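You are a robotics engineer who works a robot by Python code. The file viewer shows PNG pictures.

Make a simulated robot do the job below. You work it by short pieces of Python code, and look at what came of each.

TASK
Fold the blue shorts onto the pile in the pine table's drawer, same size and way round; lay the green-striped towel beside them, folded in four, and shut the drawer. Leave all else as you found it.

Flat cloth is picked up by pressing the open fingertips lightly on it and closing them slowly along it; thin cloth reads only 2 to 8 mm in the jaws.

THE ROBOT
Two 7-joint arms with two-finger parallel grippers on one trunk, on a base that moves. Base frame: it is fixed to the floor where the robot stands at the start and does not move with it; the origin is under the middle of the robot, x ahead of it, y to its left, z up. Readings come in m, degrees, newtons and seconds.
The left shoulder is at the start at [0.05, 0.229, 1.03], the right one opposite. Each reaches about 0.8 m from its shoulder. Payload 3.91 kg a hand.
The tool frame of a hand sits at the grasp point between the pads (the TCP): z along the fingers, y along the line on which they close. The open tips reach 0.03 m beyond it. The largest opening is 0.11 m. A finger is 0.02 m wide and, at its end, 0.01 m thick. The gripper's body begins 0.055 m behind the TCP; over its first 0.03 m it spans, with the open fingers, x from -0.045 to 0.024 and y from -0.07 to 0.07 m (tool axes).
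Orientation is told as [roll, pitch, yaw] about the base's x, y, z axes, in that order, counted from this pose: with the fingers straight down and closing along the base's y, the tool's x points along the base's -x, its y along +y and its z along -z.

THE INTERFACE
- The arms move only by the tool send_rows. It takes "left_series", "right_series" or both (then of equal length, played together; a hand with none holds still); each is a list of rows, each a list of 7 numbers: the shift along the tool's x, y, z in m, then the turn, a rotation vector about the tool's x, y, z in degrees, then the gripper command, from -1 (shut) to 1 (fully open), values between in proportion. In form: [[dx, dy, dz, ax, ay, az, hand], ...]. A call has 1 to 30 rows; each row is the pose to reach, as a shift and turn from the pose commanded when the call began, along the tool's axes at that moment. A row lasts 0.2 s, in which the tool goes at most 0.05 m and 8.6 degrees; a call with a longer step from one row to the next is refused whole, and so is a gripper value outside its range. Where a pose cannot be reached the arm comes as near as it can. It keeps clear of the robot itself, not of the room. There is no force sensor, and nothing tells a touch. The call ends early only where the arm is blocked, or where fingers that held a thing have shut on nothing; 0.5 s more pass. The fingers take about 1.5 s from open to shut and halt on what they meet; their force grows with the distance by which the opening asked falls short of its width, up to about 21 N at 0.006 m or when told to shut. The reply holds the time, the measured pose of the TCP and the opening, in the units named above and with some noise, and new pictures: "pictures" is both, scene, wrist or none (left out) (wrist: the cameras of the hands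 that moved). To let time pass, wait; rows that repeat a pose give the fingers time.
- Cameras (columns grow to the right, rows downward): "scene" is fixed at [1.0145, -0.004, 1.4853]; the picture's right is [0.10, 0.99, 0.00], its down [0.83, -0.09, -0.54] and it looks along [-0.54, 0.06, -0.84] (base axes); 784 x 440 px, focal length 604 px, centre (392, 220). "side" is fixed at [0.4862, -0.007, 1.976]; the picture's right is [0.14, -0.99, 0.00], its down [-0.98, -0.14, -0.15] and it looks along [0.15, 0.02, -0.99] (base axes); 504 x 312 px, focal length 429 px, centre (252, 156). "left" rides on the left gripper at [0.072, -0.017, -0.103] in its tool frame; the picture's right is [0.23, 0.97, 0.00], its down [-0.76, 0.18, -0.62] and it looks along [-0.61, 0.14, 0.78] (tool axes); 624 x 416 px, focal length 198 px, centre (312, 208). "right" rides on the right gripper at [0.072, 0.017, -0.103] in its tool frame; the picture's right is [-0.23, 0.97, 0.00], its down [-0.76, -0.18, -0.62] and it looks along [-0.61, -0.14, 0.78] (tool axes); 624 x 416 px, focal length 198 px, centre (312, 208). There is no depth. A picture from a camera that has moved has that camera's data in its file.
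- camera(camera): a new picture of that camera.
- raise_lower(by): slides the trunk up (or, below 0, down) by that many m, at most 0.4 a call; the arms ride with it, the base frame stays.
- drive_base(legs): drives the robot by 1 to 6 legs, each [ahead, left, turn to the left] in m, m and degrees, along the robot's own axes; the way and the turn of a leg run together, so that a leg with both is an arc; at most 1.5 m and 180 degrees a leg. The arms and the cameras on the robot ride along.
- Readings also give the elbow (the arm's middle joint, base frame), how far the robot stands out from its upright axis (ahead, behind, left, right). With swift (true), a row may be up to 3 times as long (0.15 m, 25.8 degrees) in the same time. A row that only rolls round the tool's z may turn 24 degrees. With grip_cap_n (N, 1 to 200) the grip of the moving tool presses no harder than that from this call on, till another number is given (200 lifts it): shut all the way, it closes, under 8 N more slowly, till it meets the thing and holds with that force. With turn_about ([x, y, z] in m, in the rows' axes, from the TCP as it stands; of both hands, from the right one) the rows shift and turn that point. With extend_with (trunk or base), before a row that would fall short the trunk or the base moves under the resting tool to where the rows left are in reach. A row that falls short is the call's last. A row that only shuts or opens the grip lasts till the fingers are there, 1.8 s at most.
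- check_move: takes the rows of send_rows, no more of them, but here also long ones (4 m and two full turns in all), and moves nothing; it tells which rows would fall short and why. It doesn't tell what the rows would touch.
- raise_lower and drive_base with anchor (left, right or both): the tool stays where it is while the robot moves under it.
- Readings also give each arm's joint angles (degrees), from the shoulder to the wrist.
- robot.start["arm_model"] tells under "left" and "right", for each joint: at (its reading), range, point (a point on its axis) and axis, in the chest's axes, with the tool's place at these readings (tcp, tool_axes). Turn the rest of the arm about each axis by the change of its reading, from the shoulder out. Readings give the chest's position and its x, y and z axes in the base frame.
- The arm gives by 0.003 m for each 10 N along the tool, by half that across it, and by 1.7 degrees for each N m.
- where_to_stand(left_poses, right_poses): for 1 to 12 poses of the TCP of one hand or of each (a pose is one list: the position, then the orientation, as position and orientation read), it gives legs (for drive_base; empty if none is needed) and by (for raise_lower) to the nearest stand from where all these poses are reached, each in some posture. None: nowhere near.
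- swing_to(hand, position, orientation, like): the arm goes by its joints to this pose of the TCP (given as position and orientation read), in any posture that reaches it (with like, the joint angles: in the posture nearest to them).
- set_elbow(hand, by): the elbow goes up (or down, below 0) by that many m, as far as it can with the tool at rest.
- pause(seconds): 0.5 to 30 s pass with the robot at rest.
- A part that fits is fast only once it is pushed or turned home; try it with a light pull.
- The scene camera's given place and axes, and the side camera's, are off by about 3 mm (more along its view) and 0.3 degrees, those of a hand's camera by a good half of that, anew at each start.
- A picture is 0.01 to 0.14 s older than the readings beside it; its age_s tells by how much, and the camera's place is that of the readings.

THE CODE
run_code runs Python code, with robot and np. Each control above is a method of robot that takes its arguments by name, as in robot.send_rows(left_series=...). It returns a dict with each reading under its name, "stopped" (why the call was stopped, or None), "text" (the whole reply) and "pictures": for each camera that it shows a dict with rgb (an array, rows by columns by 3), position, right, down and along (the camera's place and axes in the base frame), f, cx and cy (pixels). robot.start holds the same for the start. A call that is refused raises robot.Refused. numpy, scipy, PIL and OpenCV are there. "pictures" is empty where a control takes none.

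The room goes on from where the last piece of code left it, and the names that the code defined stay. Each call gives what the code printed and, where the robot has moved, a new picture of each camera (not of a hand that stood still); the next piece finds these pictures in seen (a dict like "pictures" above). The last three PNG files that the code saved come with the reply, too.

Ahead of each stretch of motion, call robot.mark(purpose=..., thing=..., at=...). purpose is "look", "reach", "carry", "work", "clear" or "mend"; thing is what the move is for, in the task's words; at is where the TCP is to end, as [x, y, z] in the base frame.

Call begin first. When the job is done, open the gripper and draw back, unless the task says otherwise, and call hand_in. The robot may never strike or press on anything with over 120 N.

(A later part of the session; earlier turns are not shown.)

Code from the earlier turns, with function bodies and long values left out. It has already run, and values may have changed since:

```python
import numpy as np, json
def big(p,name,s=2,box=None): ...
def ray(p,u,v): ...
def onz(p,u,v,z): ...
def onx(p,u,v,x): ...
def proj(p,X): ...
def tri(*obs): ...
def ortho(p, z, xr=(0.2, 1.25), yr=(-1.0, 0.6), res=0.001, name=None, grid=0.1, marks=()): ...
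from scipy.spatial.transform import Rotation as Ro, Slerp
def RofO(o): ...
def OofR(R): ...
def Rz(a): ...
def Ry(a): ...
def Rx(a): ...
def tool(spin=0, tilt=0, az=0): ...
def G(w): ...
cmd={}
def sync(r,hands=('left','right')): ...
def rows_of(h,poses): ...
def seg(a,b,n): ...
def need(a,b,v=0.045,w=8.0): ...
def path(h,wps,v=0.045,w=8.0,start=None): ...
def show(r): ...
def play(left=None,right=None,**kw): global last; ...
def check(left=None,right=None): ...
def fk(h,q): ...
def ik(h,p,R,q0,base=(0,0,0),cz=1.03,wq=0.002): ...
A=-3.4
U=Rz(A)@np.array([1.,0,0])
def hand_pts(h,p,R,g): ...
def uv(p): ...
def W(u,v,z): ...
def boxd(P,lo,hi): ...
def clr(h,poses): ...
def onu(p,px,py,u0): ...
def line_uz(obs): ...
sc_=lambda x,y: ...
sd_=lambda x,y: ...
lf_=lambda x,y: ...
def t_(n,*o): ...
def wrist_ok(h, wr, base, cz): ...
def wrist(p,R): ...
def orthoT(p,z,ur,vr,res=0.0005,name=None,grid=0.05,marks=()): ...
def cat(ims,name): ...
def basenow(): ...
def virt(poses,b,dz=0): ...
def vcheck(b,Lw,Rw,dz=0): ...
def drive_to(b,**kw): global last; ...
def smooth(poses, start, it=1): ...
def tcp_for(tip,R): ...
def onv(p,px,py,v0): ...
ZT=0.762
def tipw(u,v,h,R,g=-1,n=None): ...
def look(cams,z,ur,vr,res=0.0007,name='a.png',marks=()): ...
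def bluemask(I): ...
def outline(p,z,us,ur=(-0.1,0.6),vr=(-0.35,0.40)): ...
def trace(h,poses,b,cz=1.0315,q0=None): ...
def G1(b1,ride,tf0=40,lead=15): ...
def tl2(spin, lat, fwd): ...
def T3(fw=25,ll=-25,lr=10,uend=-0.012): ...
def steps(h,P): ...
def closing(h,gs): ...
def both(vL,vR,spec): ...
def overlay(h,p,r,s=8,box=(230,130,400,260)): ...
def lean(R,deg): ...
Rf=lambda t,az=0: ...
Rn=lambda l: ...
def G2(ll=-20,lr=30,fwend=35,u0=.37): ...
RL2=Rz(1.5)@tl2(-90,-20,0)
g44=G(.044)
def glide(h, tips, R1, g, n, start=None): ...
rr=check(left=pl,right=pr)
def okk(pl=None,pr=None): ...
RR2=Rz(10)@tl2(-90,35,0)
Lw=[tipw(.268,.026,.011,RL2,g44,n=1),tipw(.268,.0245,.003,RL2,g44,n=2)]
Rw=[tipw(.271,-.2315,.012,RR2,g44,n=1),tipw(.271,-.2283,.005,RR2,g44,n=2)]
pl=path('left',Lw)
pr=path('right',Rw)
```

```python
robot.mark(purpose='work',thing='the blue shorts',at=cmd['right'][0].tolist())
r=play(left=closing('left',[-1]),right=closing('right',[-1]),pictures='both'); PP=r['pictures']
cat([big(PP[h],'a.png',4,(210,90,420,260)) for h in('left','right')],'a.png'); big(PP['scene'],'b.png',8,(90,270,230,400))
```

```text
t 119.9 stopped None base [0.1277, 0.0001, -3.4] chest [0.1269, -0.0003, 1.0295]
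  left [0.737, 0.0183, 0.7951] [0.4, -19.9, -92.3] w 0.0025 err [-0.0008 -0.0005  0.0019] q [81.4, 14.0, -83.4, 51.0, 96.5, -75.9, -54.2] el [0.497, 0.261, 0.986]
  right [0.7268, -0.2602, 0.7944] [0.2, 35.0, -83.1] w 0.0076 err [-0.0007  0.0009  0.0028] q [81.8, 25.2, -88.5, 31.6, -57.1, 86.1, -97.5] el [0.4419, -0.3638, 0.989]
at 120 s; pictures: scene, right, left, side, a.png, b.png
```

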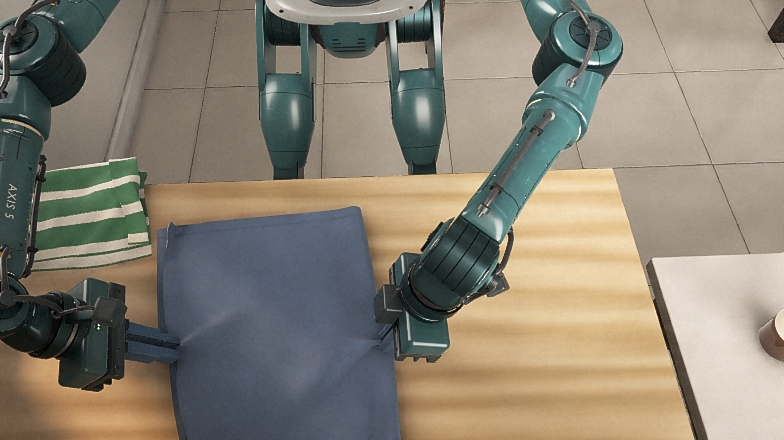

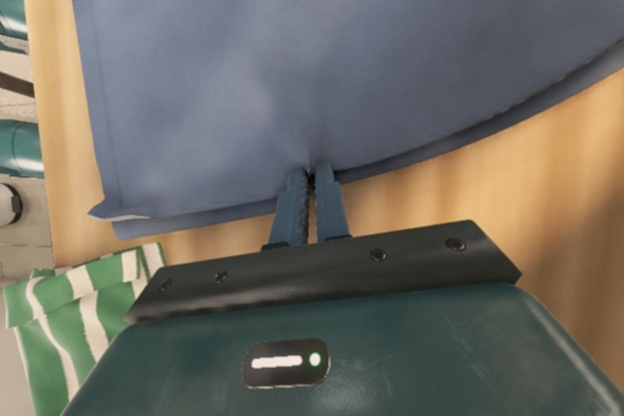

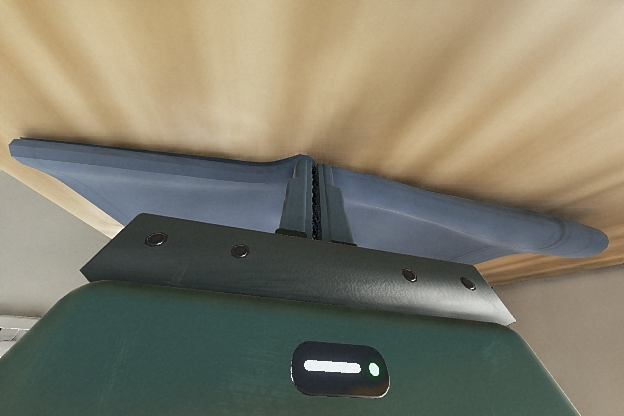

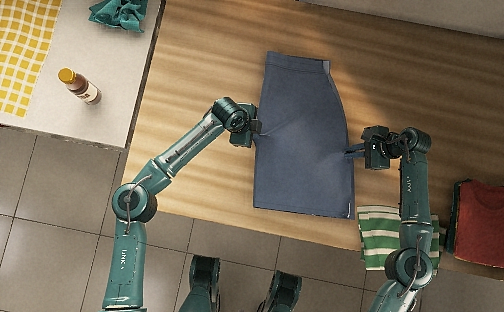

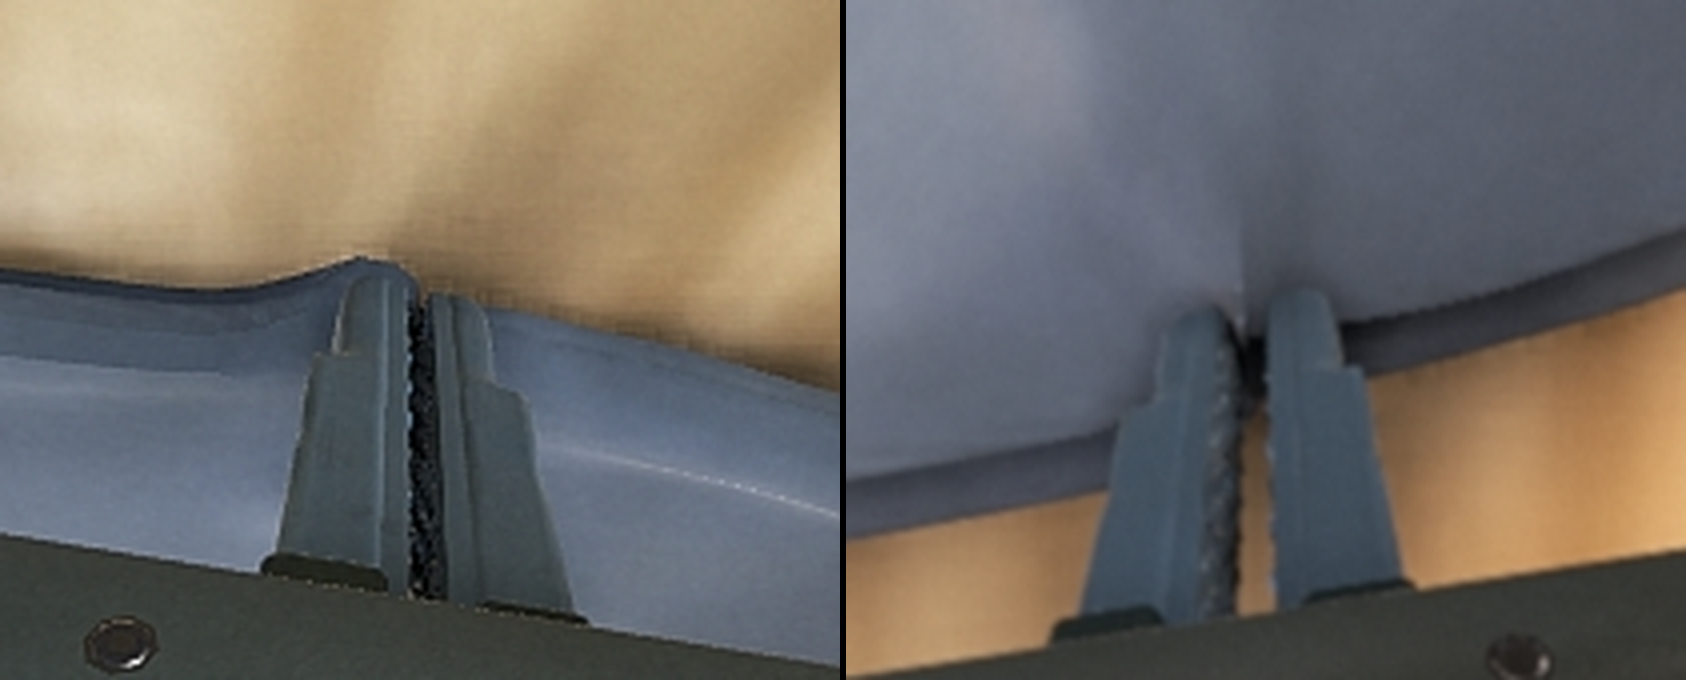

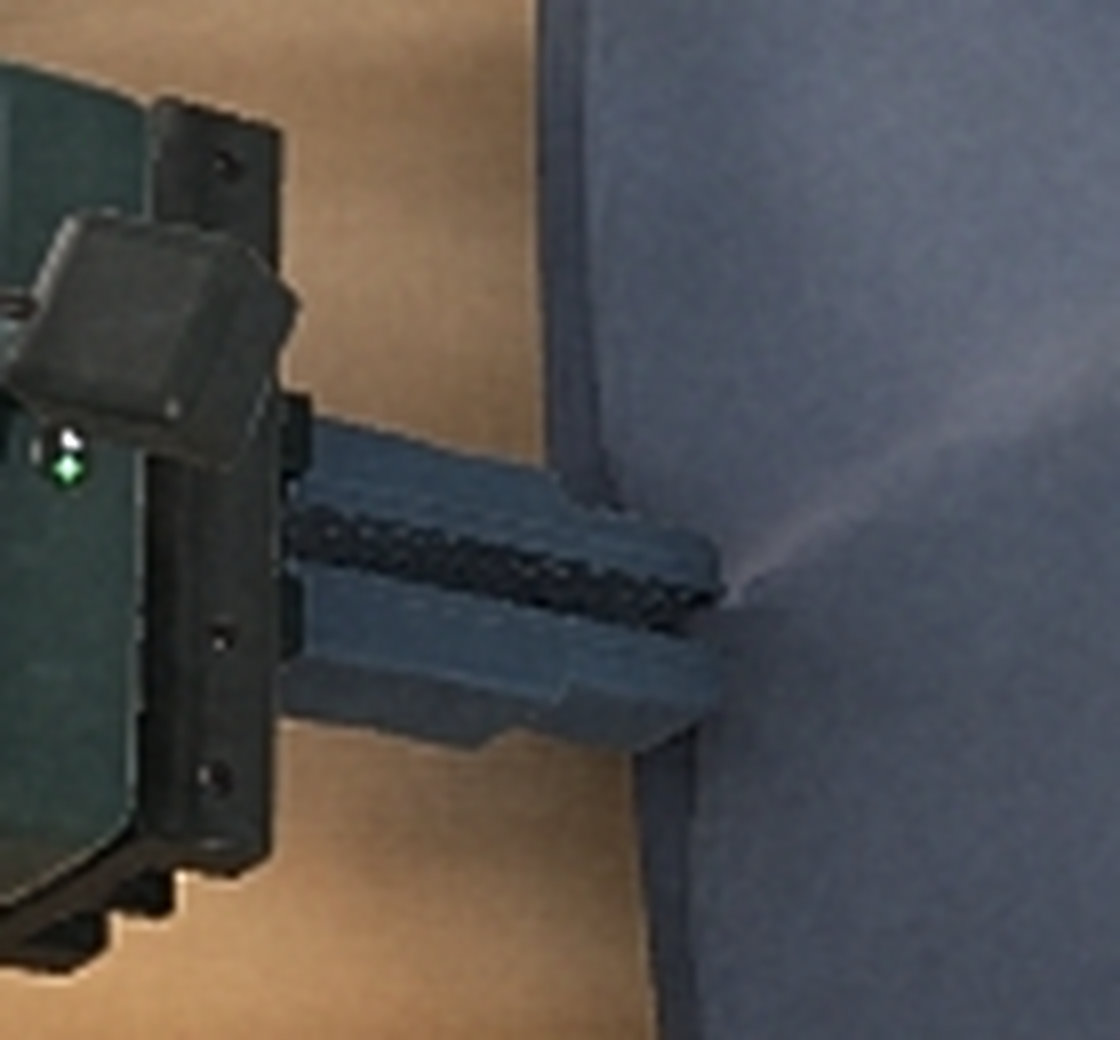

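```python
Lw=[tipw(.268,.0245,.02,RL2,n=1),tipw(.275,.030,.11,tl2(-90,-22,6),n=3)]
Rw=[tipw(.271,-.2283,.022,RR2,n=1),tipw(.275,-.223,.11,Rz(5)@tl2(-90,33,6),n=3)]
pl=path('left',Lw);pr=path('right',Rw)
if okk(pl,pr):
    robot.mark(purpose='work',thing='the blue shorts',at=pr[-1][0].tolist())
    r=play(left=pl,right=pr,pictures='both'); PP=r['pictures']
    cat([big(PP[h],'a.png',2.2,(120,0,500,260)) for h in('left','right')],'a.png'); big(PP['scene'],'b.png',3.5,(80,170,480,440))
```

```text
left steps (np.float64(0.03), np.float64(2.2)) clear 0.014
right steps (np.float64(0.03), np.float64(2.7)) clear 0.013
every row is in reach
t 121.8 stopped None base [0.1277, 0.0001, -3.4] chest [0.1276, -0.0007, 1.0312]
  left [0.7428, 0.0252, 0.9004] [6.3, -21.8, -95.8] w 0.0025 err [0.0002 0.0002 0.0007] q [90.3, 18.2, -81.0, 57.5, 98.9, -79.6, -52.3] el [0.4968, 0.284, 1.0358]
  right [0.7269, -0.2559, 0.8968] [7.1, 32.8, -84.6] w 0.004 err [-0.0007 -0.0006 -0.0002] q [91.9, 35.2, -88.7, 52.5, -58.9, 80.9, -81.4] el [0.417, -0.411, 1.04]
at 122 s; pictures: scene, right, left, side, a.png, b.png
```

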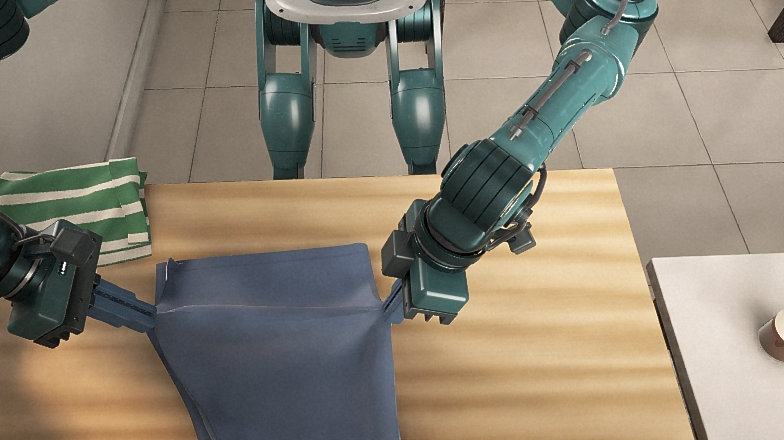

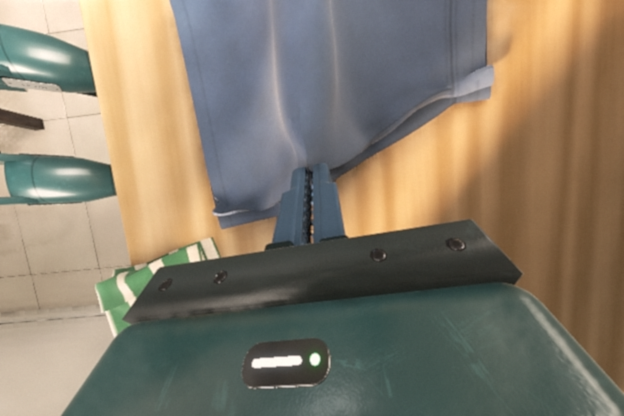

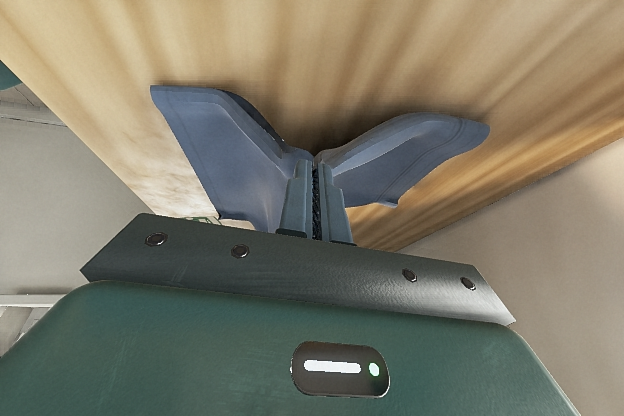

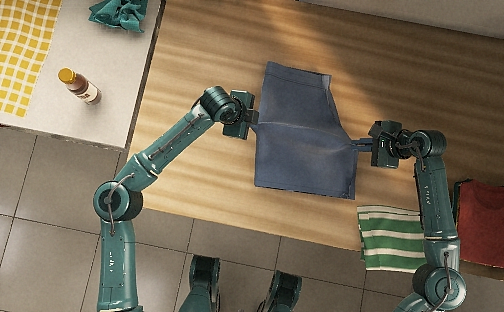

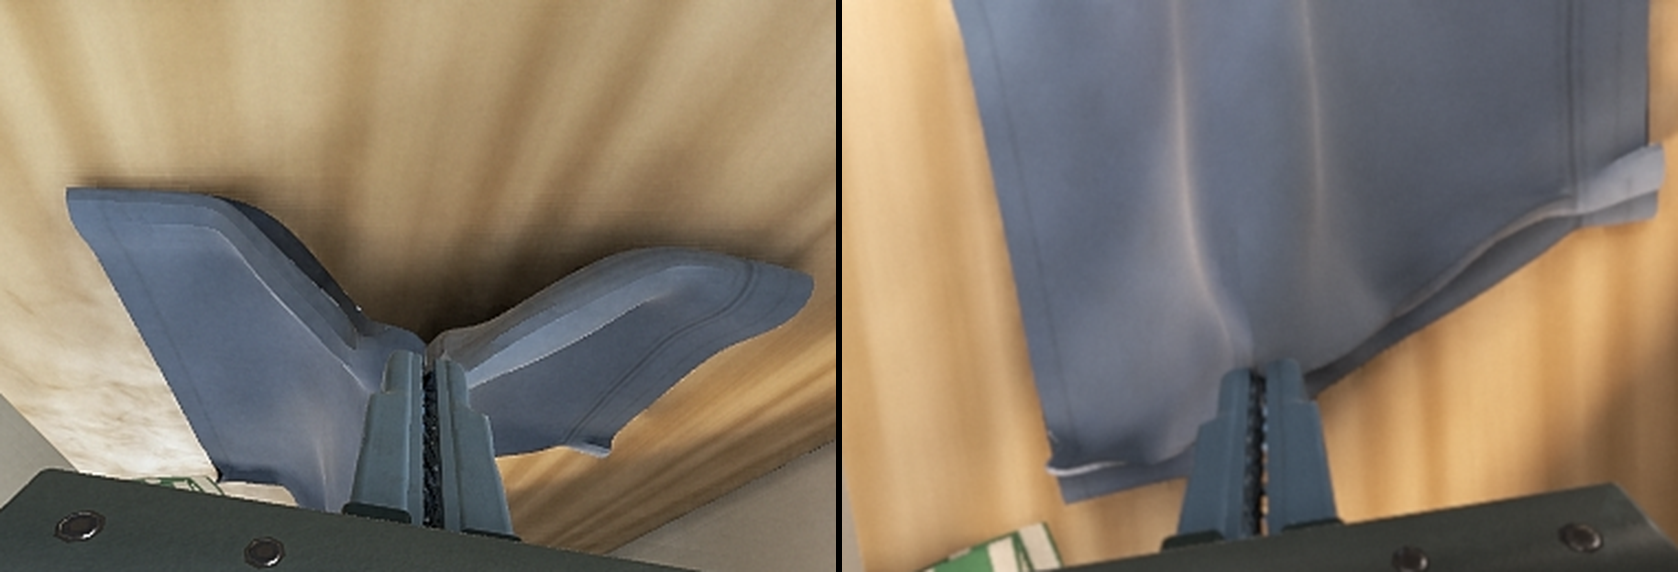

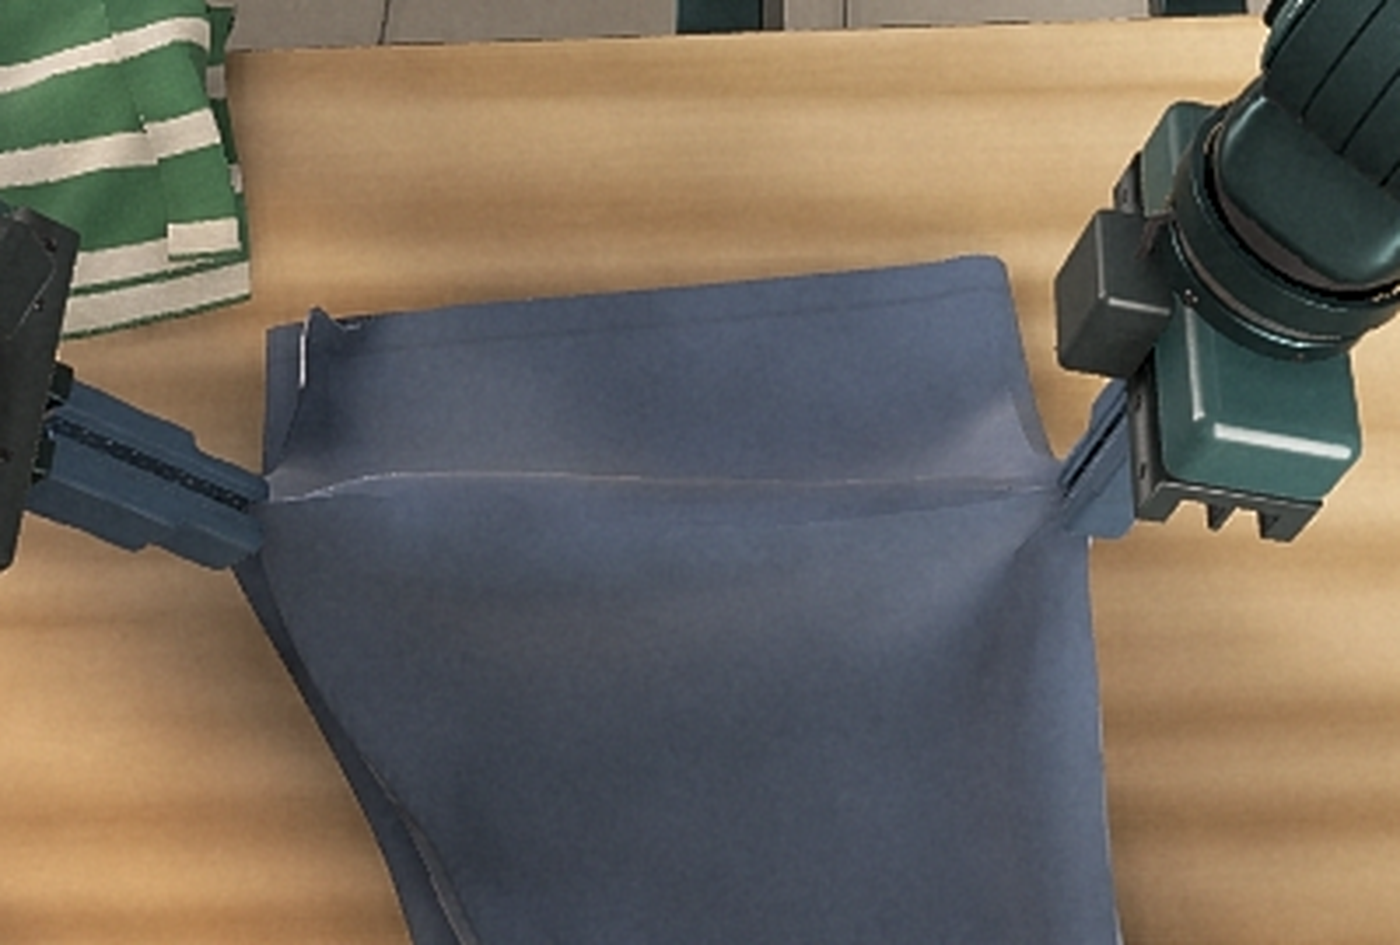

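```python
Lw=[tipw(.305,.055,.215,tl2(-90,-22,18),n=3),tipw(.345,.105,.28,tl2(-90,-22,30),n=3),tipw(.37,.138,.29,tl2(-90,-22,36),n=2)]
Rw=[tipw(.305,-.198,.215,tl2(-90,30,18),n=3),tipw(.345,-.148,.28,tl2(-90,28,30),n=3),tipw(.37,-.115,.29,tl2(-90,28,36),n=2)]
pl=path('left',Lw);pr=path('right',Rw)
if okk(pl,pr):
    robot.mark(purpose='work',thing='the blue shorts',at=pr[-1][0].tolist())
    r=play(left=pl,right=pr)
```

```text
left steps (np.float64(0.036), np.float64(4.0)) clear 0.136
right steps (np.float64(0.037), np.float64(4.5)) clear 0.135
every row is in reach
t 124.8 stopped None base [0.1277, 0.0001, -3.4] chest [0.1277, -0.0004, 1.0299]
  left [0.83, 0.1283, 1.0744] [38.3, -17.5, -106.8] w 0.0025 err [-0.0004  0.0003 -0.0001] q [102.7, 25.2, -74.4, 50.0, 91.3, -72.3, -71.3] el [0.479, 0.3209, 1.0989]
  right [0.8139, -0.1498, 1.0729] [39.6, 22.2, -75.9] w 0.0036 err [-0.0008  0.0001 -0.0005] q [107.5, 19.9, -88.5, 47.3, -72.2, 63.3, -71.9] el [0.441, -0.337, 1.12]
at 125 s; pictures: scene, right, left, side
```

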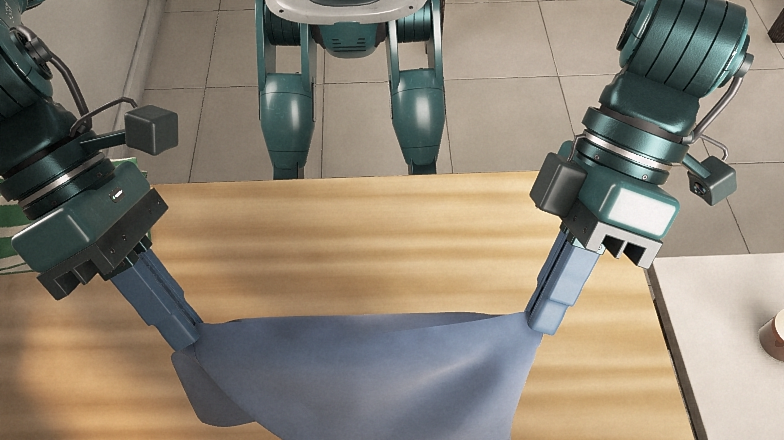

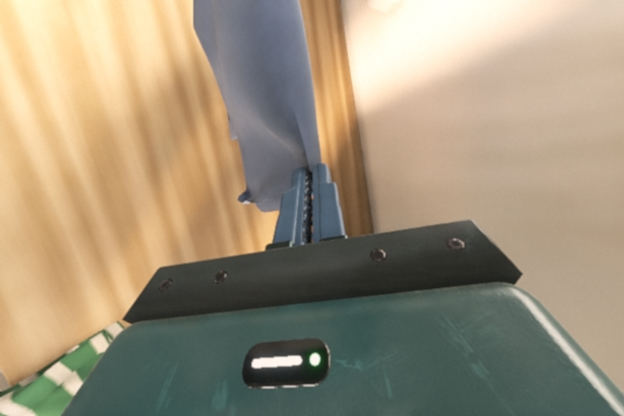

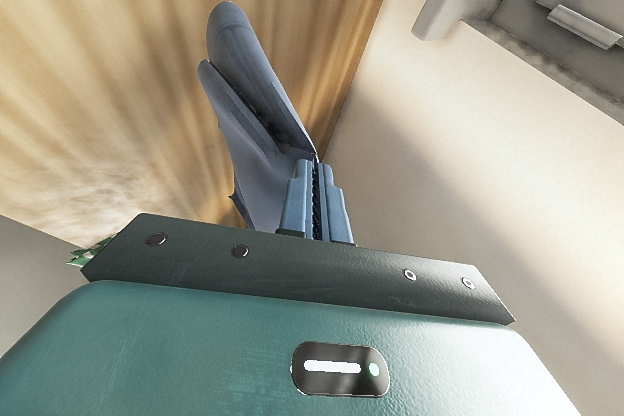

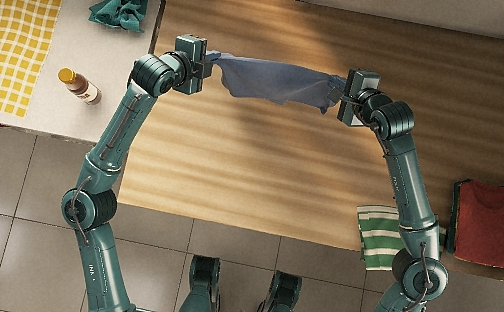

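```python
def both2(spec,vL=.138,vR=-.115):
    Lw=[tipw(u,vL,h,tl2(-90,-22,f),n=n) for u,h,f,n in spec]; Rw=[tipw(u,vR,h,tl2(-90,28,f),n=n) for u,h,f,n in spec]
    return Lw,Rw
Lw,Rw=both2([(.35,.274,28,1),(.25,.195,12,4)])
pl=path('left',Lw);pr=path('right',Rw)
c=basenow(); B5=(c[0]-U[0]*.11,c[1]-U[1]*.11,c[2])
Lb,Rb=both2([(.085,.12,18,3),(.03,.05,28,3),(.0,.022,34,2),(-.012,.014,36,1)])
check(left=pl+virt([q[:3] for q in Lb],B5),right=pr+virt([q[:3] for q in Rb],B5))
if okk(pl,pr):
    robot.mark(purpose='work',thing='the blue shorts',at=Rb[-1][0].tolist())
    r=play(left=pl,right=pr)
    if not r['stopped']: r=drive_to(B5)
```

```text
every row is in reach
left steps (np.float64(0.03), np.float64(8.0)) clear 0.186
right steps (np.float64(0.03), np.float64(8.0)) clear 0.185
every row is in reach
t 129.8 stopped None base [0.1277, 0.0001, -3.4] chest [0.1277, -0.0004, 1.0299]
  left [0.7204, 0.1343, 0.9842] [13.1, -21.5, -98.0] w 0.0025 err [-0.0007 -0.0002 -0.    ] q [95.9, 37.1, -75.7, 74.0, 99.8, -85.5, -53.1] el [0.459, 0.3799, 1.0621]
  right [0.7041, -0.1435, 0.983] [13.7, 27.1, -87.2] w 0.0034 err [-0.0008 -0.0001  0.0001] q [103.7, 32.1, -90.8, 73.2, -67.1, 72.6, -52.3] el [0.419, -0.3971, 1.095]
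t 131.6 stopped None base [0.0147, 0.0031, -3.6] chest [0.016, 0.0064, 1.03]
  left [0.6099, 0.1403, 0.984] [13.1, -21.5, -98.6] w 0.0025 err [0. 0. 0.] q [95.9, 36.8, -75.7, 73.5, 99.9, -85.7, -53.9] el [0.349, 0.3851, 1.0619]
  right [0.5929, -0.1373, 0.983] [13.6, 27.1, -87.3] w 0.0034 err [0. 0. 0.] q [103.7, 32.0, -90.8, 72.9, -67.0, 72.7, -52.5] el [0.307, -0.3889, 1.0951]
at 132 s; pictures: scene, right, left, side
```

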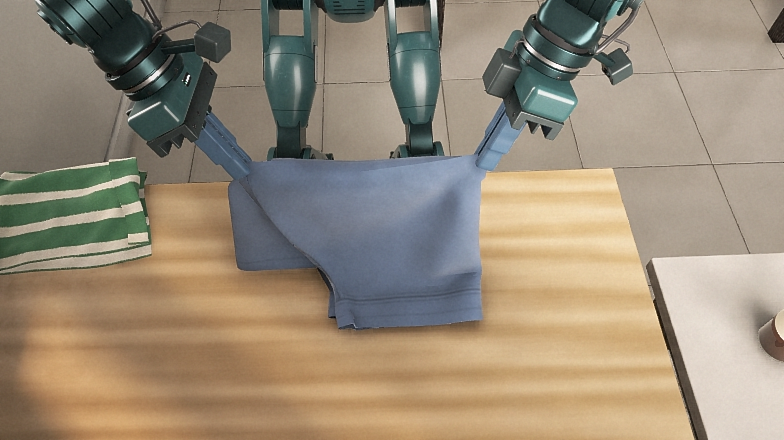

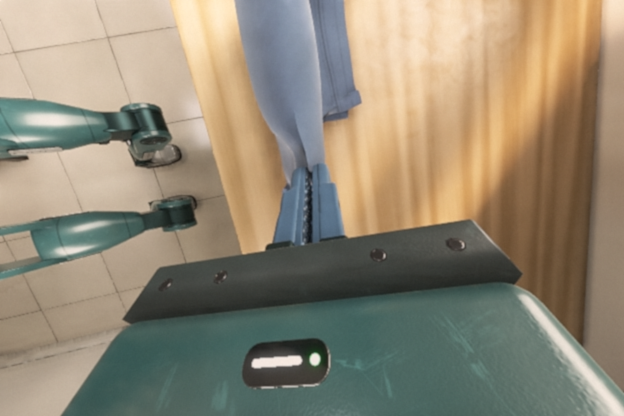

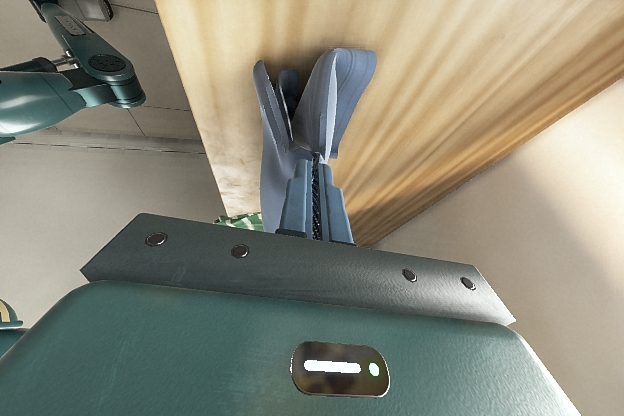

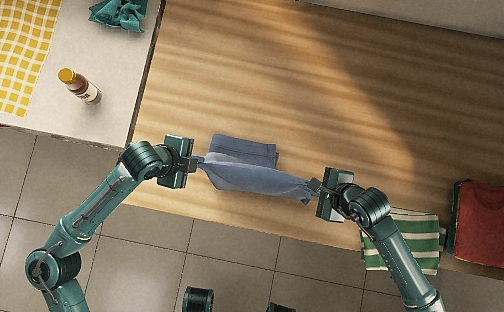

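```python
PP={c:robot.camera(camera=c)['pictures'][c] for c in('scene','left','right','side')}
big(PP['left'],'a.png',5,(210,20,400,250)); big(PP['side'],'b.png',9,(185,120,335,220)); big(PP['scene'],'c.png',4,(200,130,510,345))
for z in(.765,.78,.80): print(z,'outer leg',uv(onz(PP['left'],260,60,z)),'inner leg',uv(onz(PP['left'],288,70,z)),'| right hem',uv(onz(PP['scene'],238,268,z)),'side',uv(onz(PP['side'],217,190,z)),uv(onz(PP['side'],307,205,z)))
```

```text
0.765 outer leg [0.0998 0.1188 0.765 ] inner leg [0.135  0.1124 0.765 ] | right hem [ 0.1462 -0.1625  0.765 ] side [0.0866 0.1087 0.765 ] [ 0.0951 -0.148   0.765 ]
0.78 outer leg [0.0999 0.1261 0.78  ] inner leg [0.1333 0.12   0.78  ] | right hem [ 0.1545 -0.1586  0.78  ] side [0.0857 0.1072 0.78  ] [ 0.0941 -0.1463  0.78  ]
0.8 outer leg [0.1001 0.1358 0.8   ] inner leg [0.1309 0.1301 0.8   ] | right hem [ 0.1656 -0.1533  0.8   ] side [0.0846 0.1054 0.8   ] [ 0.0928 -0.1439  0.8   ]
at 133 s; pictures: a.png, b.png, c.png
```

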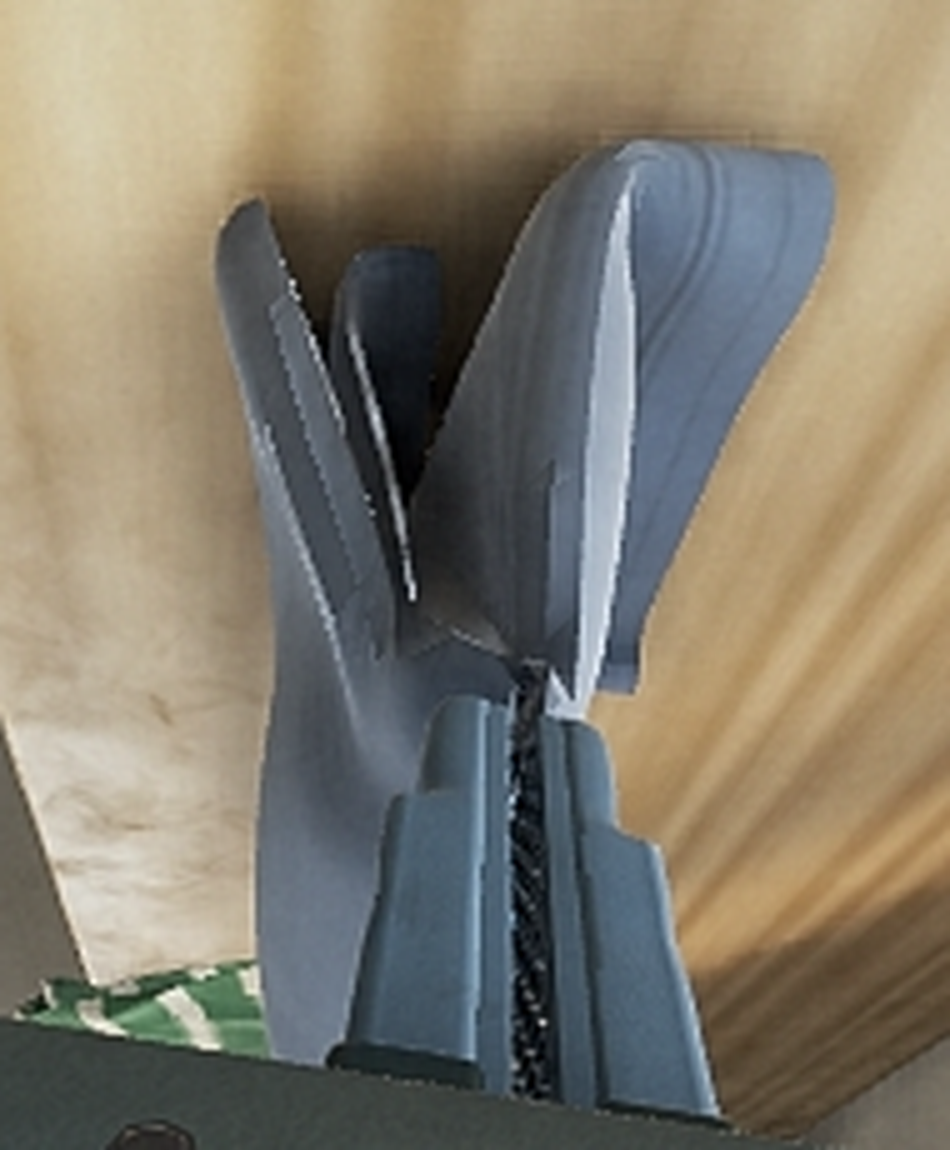

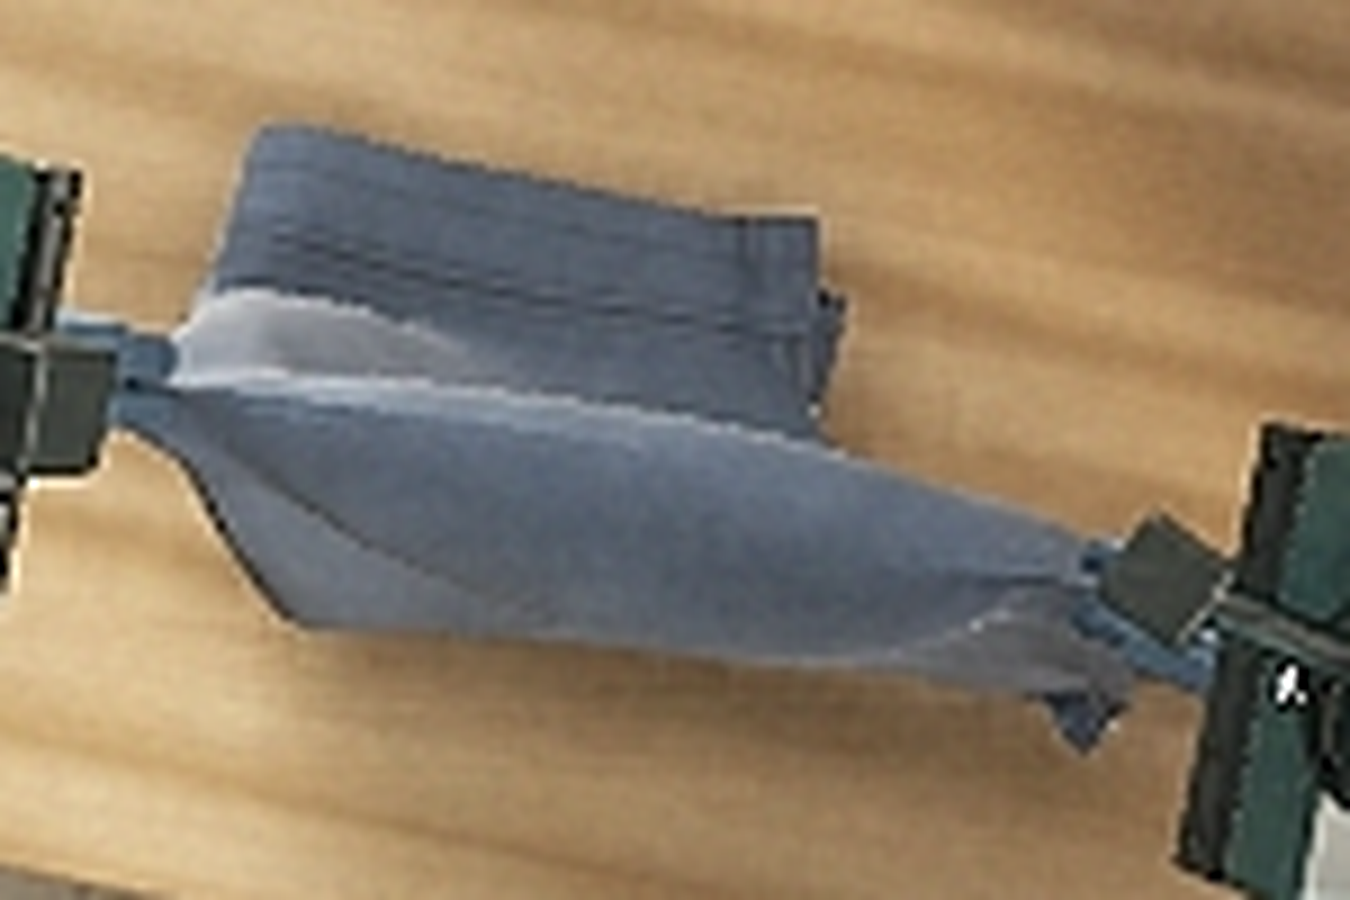

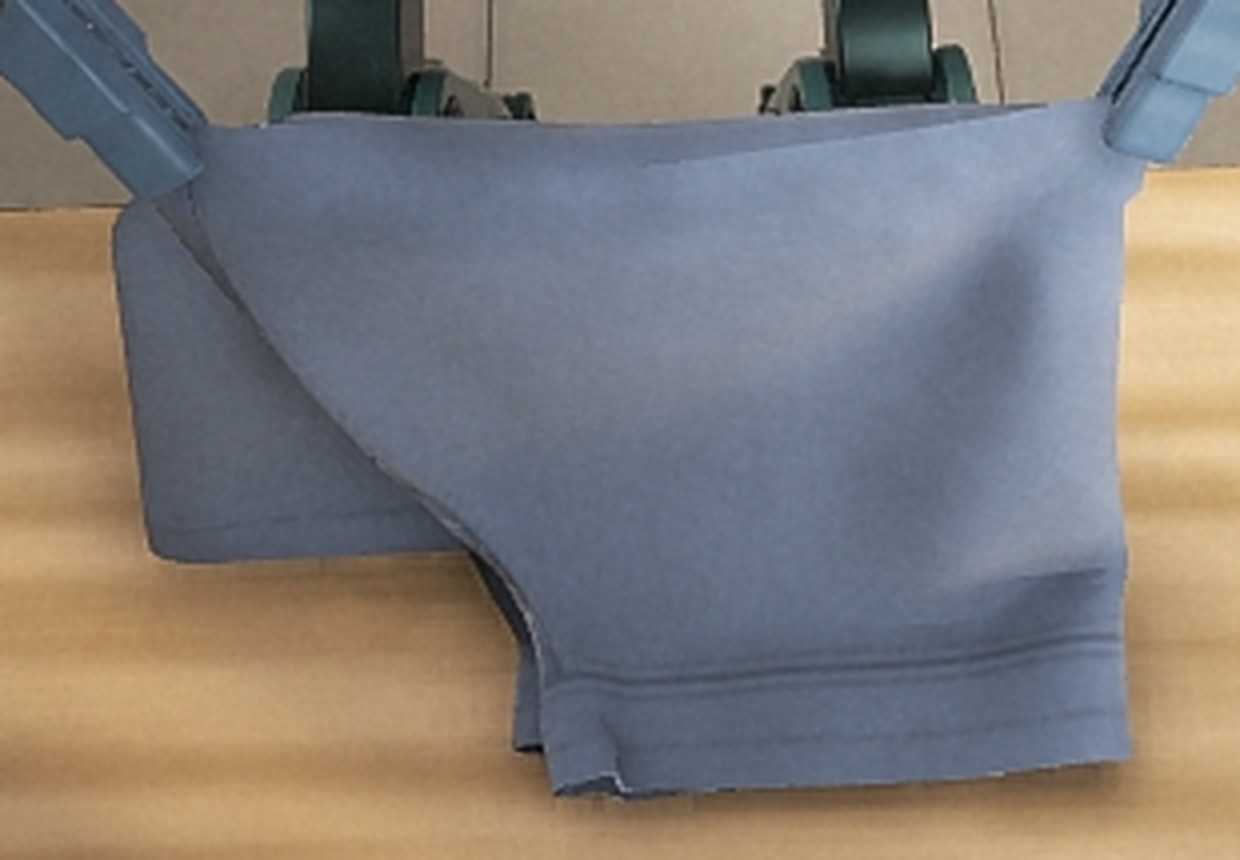

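```python
for u0,f0 in[(.295,44),(.285,46),(.275,46)]:
    Lw,Rw=both2([(.19,.25,24,2),(u0,.272,f0,4),(u0-.025,.205,f0-14,2),(.19,.155,24,3),(.10,.085,26,4),(.035,.035,32,3),(0,.018,35,2),(-.012,.014,36,1)])
    pl=path('left',Lw);pr=path('right',Rw)
    if okk(pl,pr): print(u0); break
else: pl=None
if pl:
    robot.mark(purpose='mend',thing='the blue shorts',at=pr[-1][0].tolist())
    r=play(left=pl,right=pr)
    PP=look(('side','scene'),0.772,(-0.1,0.32),(-0.24,0.22),res=0.0006)
```

```text
left steps (np.float64(0.035), np.float64(7.0)) clear 0.009
right steps (np.float64(0.035), np.float64(7.0)) clear 0.008
every row is in reach
0.295
t 137.9 stopped None base [0.0143, 0.0031, -3.6] chest [0.0157, 0.0065, 1.0285]
  left [0.4482, 0.1508, 0.7987] [38.0, -17.7, -106.7] w 0.0025 err [-0.0009  0.0001  0.0002] q [68.0, 67.1, -85.6, 132.5, 46.1, -50.5, -19.9] el [0.2281, 0.5009, 0.9779]
  right [0.4326, -0.1273, 0.7978] [39.3, 22.4, -76.2] w 0.0034 err [-0.0007 -0.0001  0.0004] q [82.1, 56.2, -102.3, 129.9, -138.9, 44.5, -6.7] el [0.2211, -0.4831, 0.9989]
at 138 s; pictures: scene, right, left, side, a.png
```

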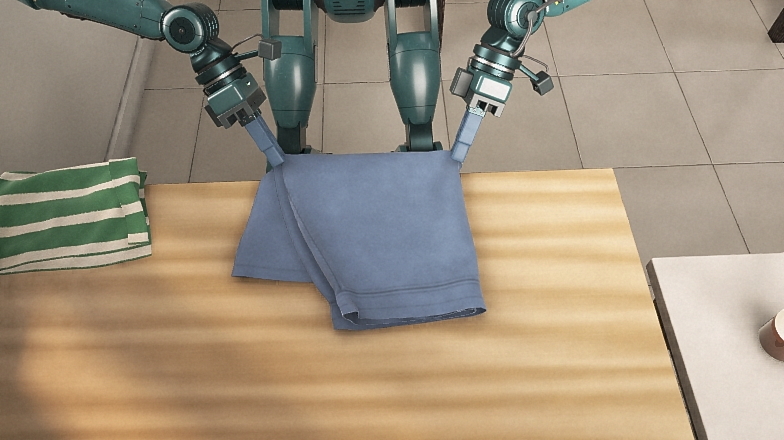

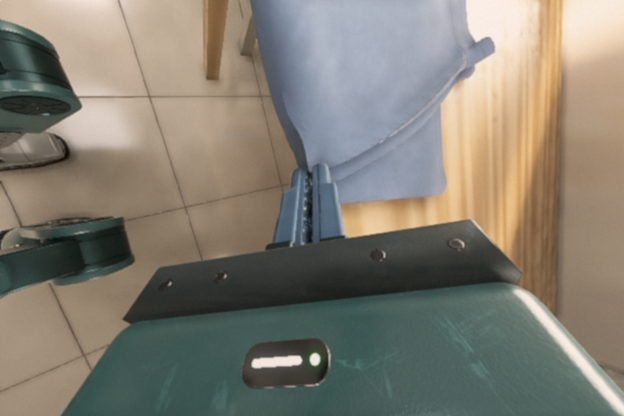

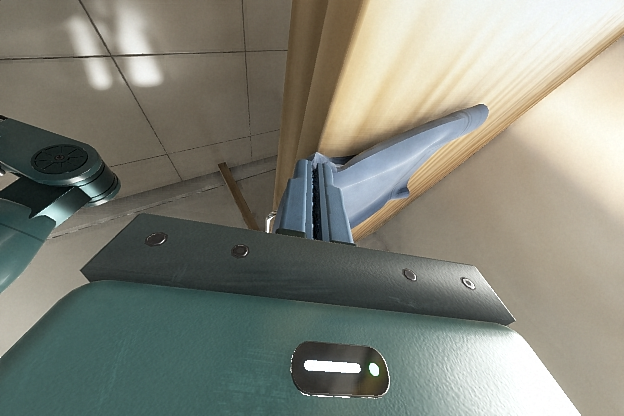

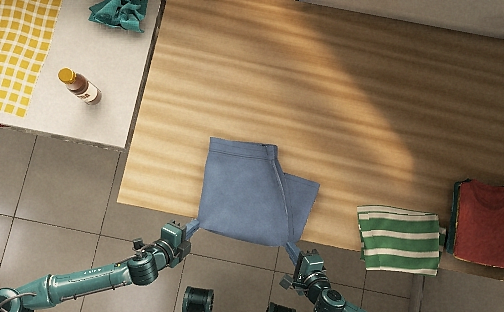

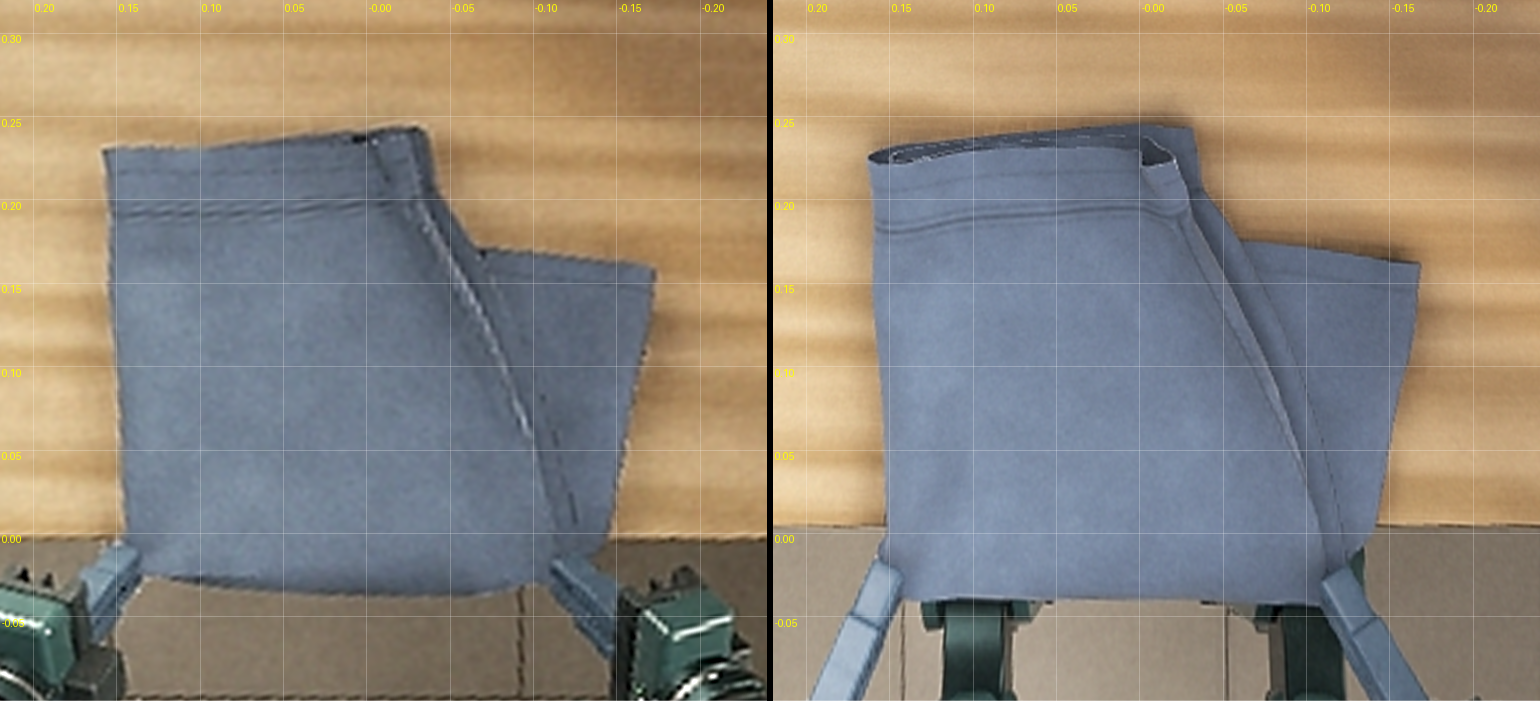

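```python
cl,cr=cmd['left'],cmd['right']; g26=G(.026)
rel_l=[(cl[0],cl[1],g26),tipw(-.024,.146,.026,tl2(-90,-22,33),g26),tipw(-.040,.155,.044,tl2(-90,-21,29),g26)]
rel_r=[(cr[0],cr[1],g26),tipw(-.024,-.125,.024,tl2(-90,27,35),g26),tipw(-.042,-.142,.034,tl2(-90,26,35),g26)]
g45=G(.045)
RH=tool(-90+20+A,80,20+A); HB=W(0.010,-0.205,0.680)
pre=W(-0.045,-0.225,0.688); tp=uv(pre+RH[:,2]*.03)
pr=rel_r+glide('right',[(-.055,-.19,.0),(tp[0]-.012,tp[1],tp[2]-ZT+.015),(tp[0],tp[1],tp[2]-ZT)],RH,g45,8,start=rel_r[-1])
pr+=path('right',[(HB,RH,g45,3)],start=pr[-1])
pl=rel_l+glide('left',[(-.04,.15,.07)],tl2(-90,-15,35),g45,4,start=rel_l[-1])
print(clr('right',pr)); print([uv(q[0]+q[1][:,2]*.03).round(3).tolist() for q in pr])
print(okk(pl,pr))
```

```text
[0.015 0.027 0.045 0.043 0.04  0.035 0.03  0.024 0.02  0.021 0.025 0.021 0.015 0.014]
[[-0.012, -0.115, 0.776], [-0.024, -0.125, 0.786], [-0.042, -0.142, 0.796], [-0.051, -0.166, 0.783], [-0.055, -0.184, 0.769], [-0.054, -0.196, 0.753], [-0.048, -0.205, 0.736], [-0.04, -0.211, 0.719], [-0.033, -0.214, 0.704], [-0.026, -0.215, 0.692], [-0.017, -0.215, 0.683], [0.001, -0.208, 0.68], [0.019, -0.202, 0.677], [0.038, -0.195, 0.675]]
left steps (np.float64(0.025), np.float64(4.1)) clear 0.016
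right steps (np.float64(0.03), np.float64(5.8)) clear 0.014
every row is in reach
True
at 138 s; pictures: scene, side
```

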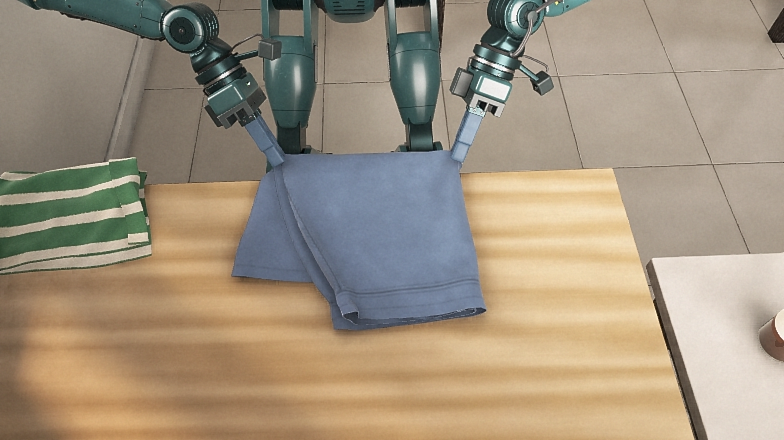

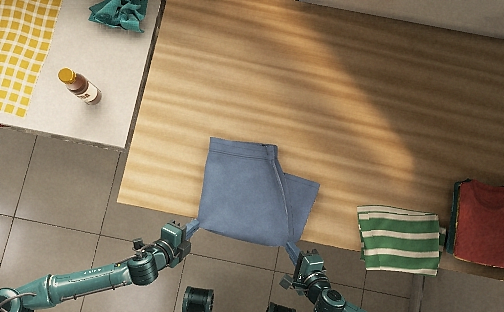

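```python
def cclr(h,poses,lo,hi): return np.array([boxd(uv(hand_pts(h,*q[:3])),lo,hi).min() for q in poses]).round(3)
a=cclr('right',pr,(-.04,-.14,.75),(.25,.16,.79)); b=cclr('right',pr,(-.05,-.535,.745),(.14,-.31,.79)); print(a,b)
if a[2:].min()>0.003 and b.min()>0.01:
    robot.mark(purpose='clear',thing='the blue shorts',at=pr[2][0].tolist())
    r=play(left=pl[:3],right=pr[:3])
    robot.mark(purpose='reach',thing="the pine table's drawer",at=HB.tolist())
    r=play(left=pl[3:],right=pr[3:]+[(HB,RH,-1)])
```

```text
[-0.015 -0.006  0.015  0.018  0.035  0.046  0.055  0.061  0.066  0.07   0.073  0.068  0.065  0.056] [0.112 0.114 0.107 0.086 0.072 0.057 0.045 0.037 0.031 0.032 0.034 0.035 0.033 0.036]
t 139.9 stopped None base [0.0143, 0.0031, -3.6] chest [0.0155, 0.0064, 1.0297]
  left [0.4248, 0.1692, 0.8301] [30.6, -18.3, -104.0] w 0.0254 err [-0.      0.0006 -0.0004] q [74.2, 71.7, -83.1, 135.7, 63.3, -56.7, -25.7] el [0.2111, 0.5121, 1.0001]
  right [0.4016, -0.1514, 0.8184] [37.8, 21.2, -77.7] w 0.0262 err [-0.0003  0.0001  0.0003] q [86.7, 63.3, -103.8, 137.5, -134.9, 47.3, -8.3] el [0.1888, -0.503, 1.016]
t 146.1 stopped None base [0.0143, 0.0031, -3.6] chest [0.0157, 0.0063, 1.03]
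  left [0.421, 0.1602, 0.8555] [36.0, -12.3, -101.9] w 0.0447 err [-0.0003 -0.0006 -0.0002] q [76.6, 68.0, -81.8, 141.4, 53.7, -67.1, -15.4] el [0.2299, 0.5029, 1.002]
  right [0.4659, -0.2053, 0.6794] [80.0, 0.5, -73.4] w 0.0132 err [-0.0004 -0.0001 -0.0006] q [-13.7, 19.6, -12.3, 106.6, -141.6, 9.2, -112.7] el [-0.0059, -0.3221, 0.7401]
at 146 s; pictures: scene, right, left, side
```

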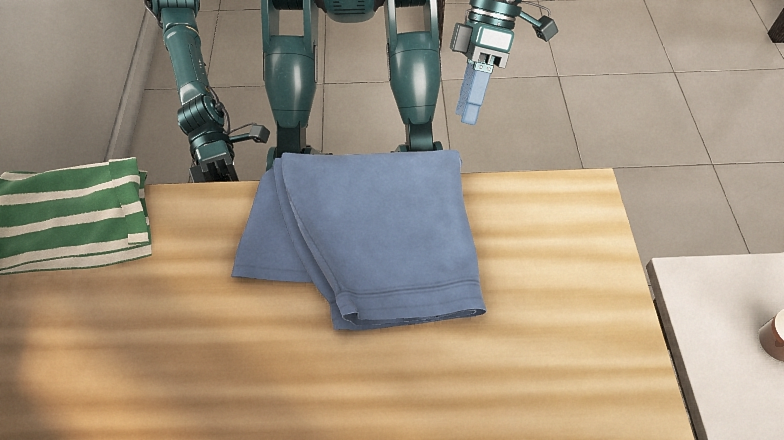

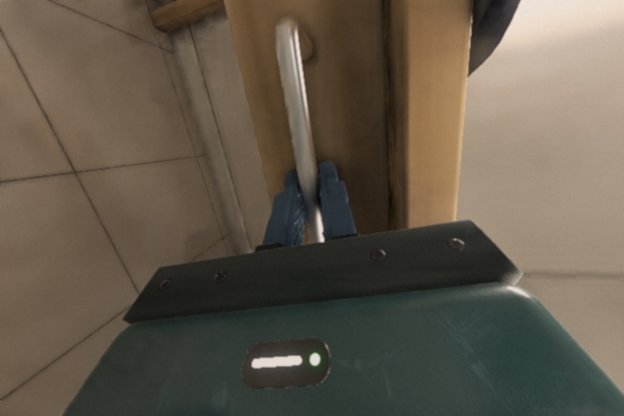

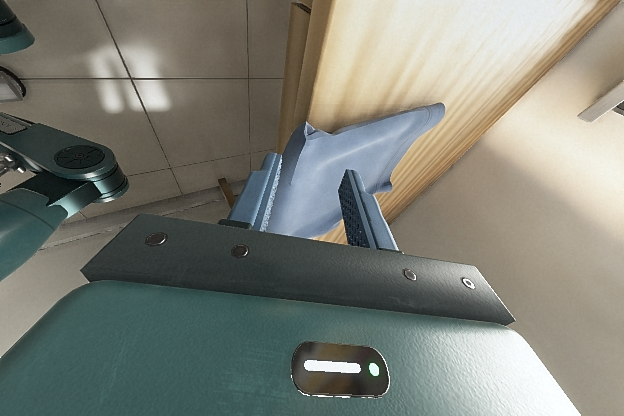

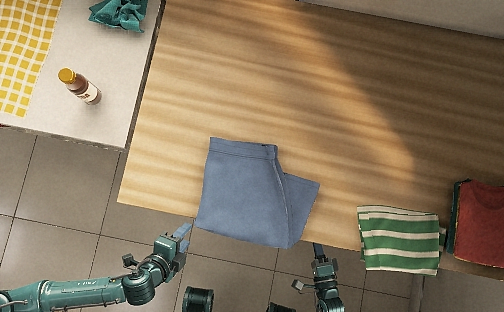

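```python
robot.mark(purpose='work',thing="the pine table's drawer",at=(HB-U*0.41).tolist())
c=basenow(); r=drive_to((c[0]-U[0]*.24,c[1]-U[1]*.24,c[2]))
pr=path('right',[(HB-U*.35,RH,-1,3),(HB-U*.37,RH,-1,1)])
if okk(None,pr): r=play(right=pr); print(uv(np.array(r['right_position'])))
```

```text
t 148.0 stopped None base [-0.2296, 0.0191, -3.4] chest [-0.2297, 0.0211, 1.0299]
  left [0.1756, 0.1761, 0.8558] [36.0, -12.3, -101.8] w 0.0447 err [0. 0. 0.] q [76.6, 68.2, -81.8, 141.4, 53.7, -67.0, -15.5] el [-0.0169, 0.5179, 1.0023]
  right [0.2196, -0.1911, 0.6795] [80.1, 0.8, -73.4] w 0.013 err [0. 0. 0.] q [-14.0, 19.8, -12.3, 106.7, -141.4, 8.8, -112.6] el [-0.2518, -0.3081, 0.741]
right steps (np.float64(0.034), np.float64(0.3)) clear 0.245
every row is in reach
t 149.2 stopped None base [-0.23, 0.0191, -3.4] chest [-0.2299, 0.021, 1.0299]
  left [0.1753, 0.176, 0.8557] [36.0, -12.3, -101.8] w 0.0447 err [-0.0003 -0.0001 -0.0001] q [76.6, 68.2, -81.8, 141.4, 53.8, -67.0, -15.5] el [-0.0179, 0.5177, 1.002]
  right [0.0978, -0.1849, 0.6788] [80.2, 1.1, -73.6] w 0.0128 err [ 0.0008 -0.0016 -0.0012] q [-37.3, 23.7, -11.0, 120.1, -142.6, -2.1, -114.5] el [-0.3591, -0.321, 0.7908]
[-0.3591 -0.2066  0.6788]
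at 149 s; pictures: scene, right, left, side
```

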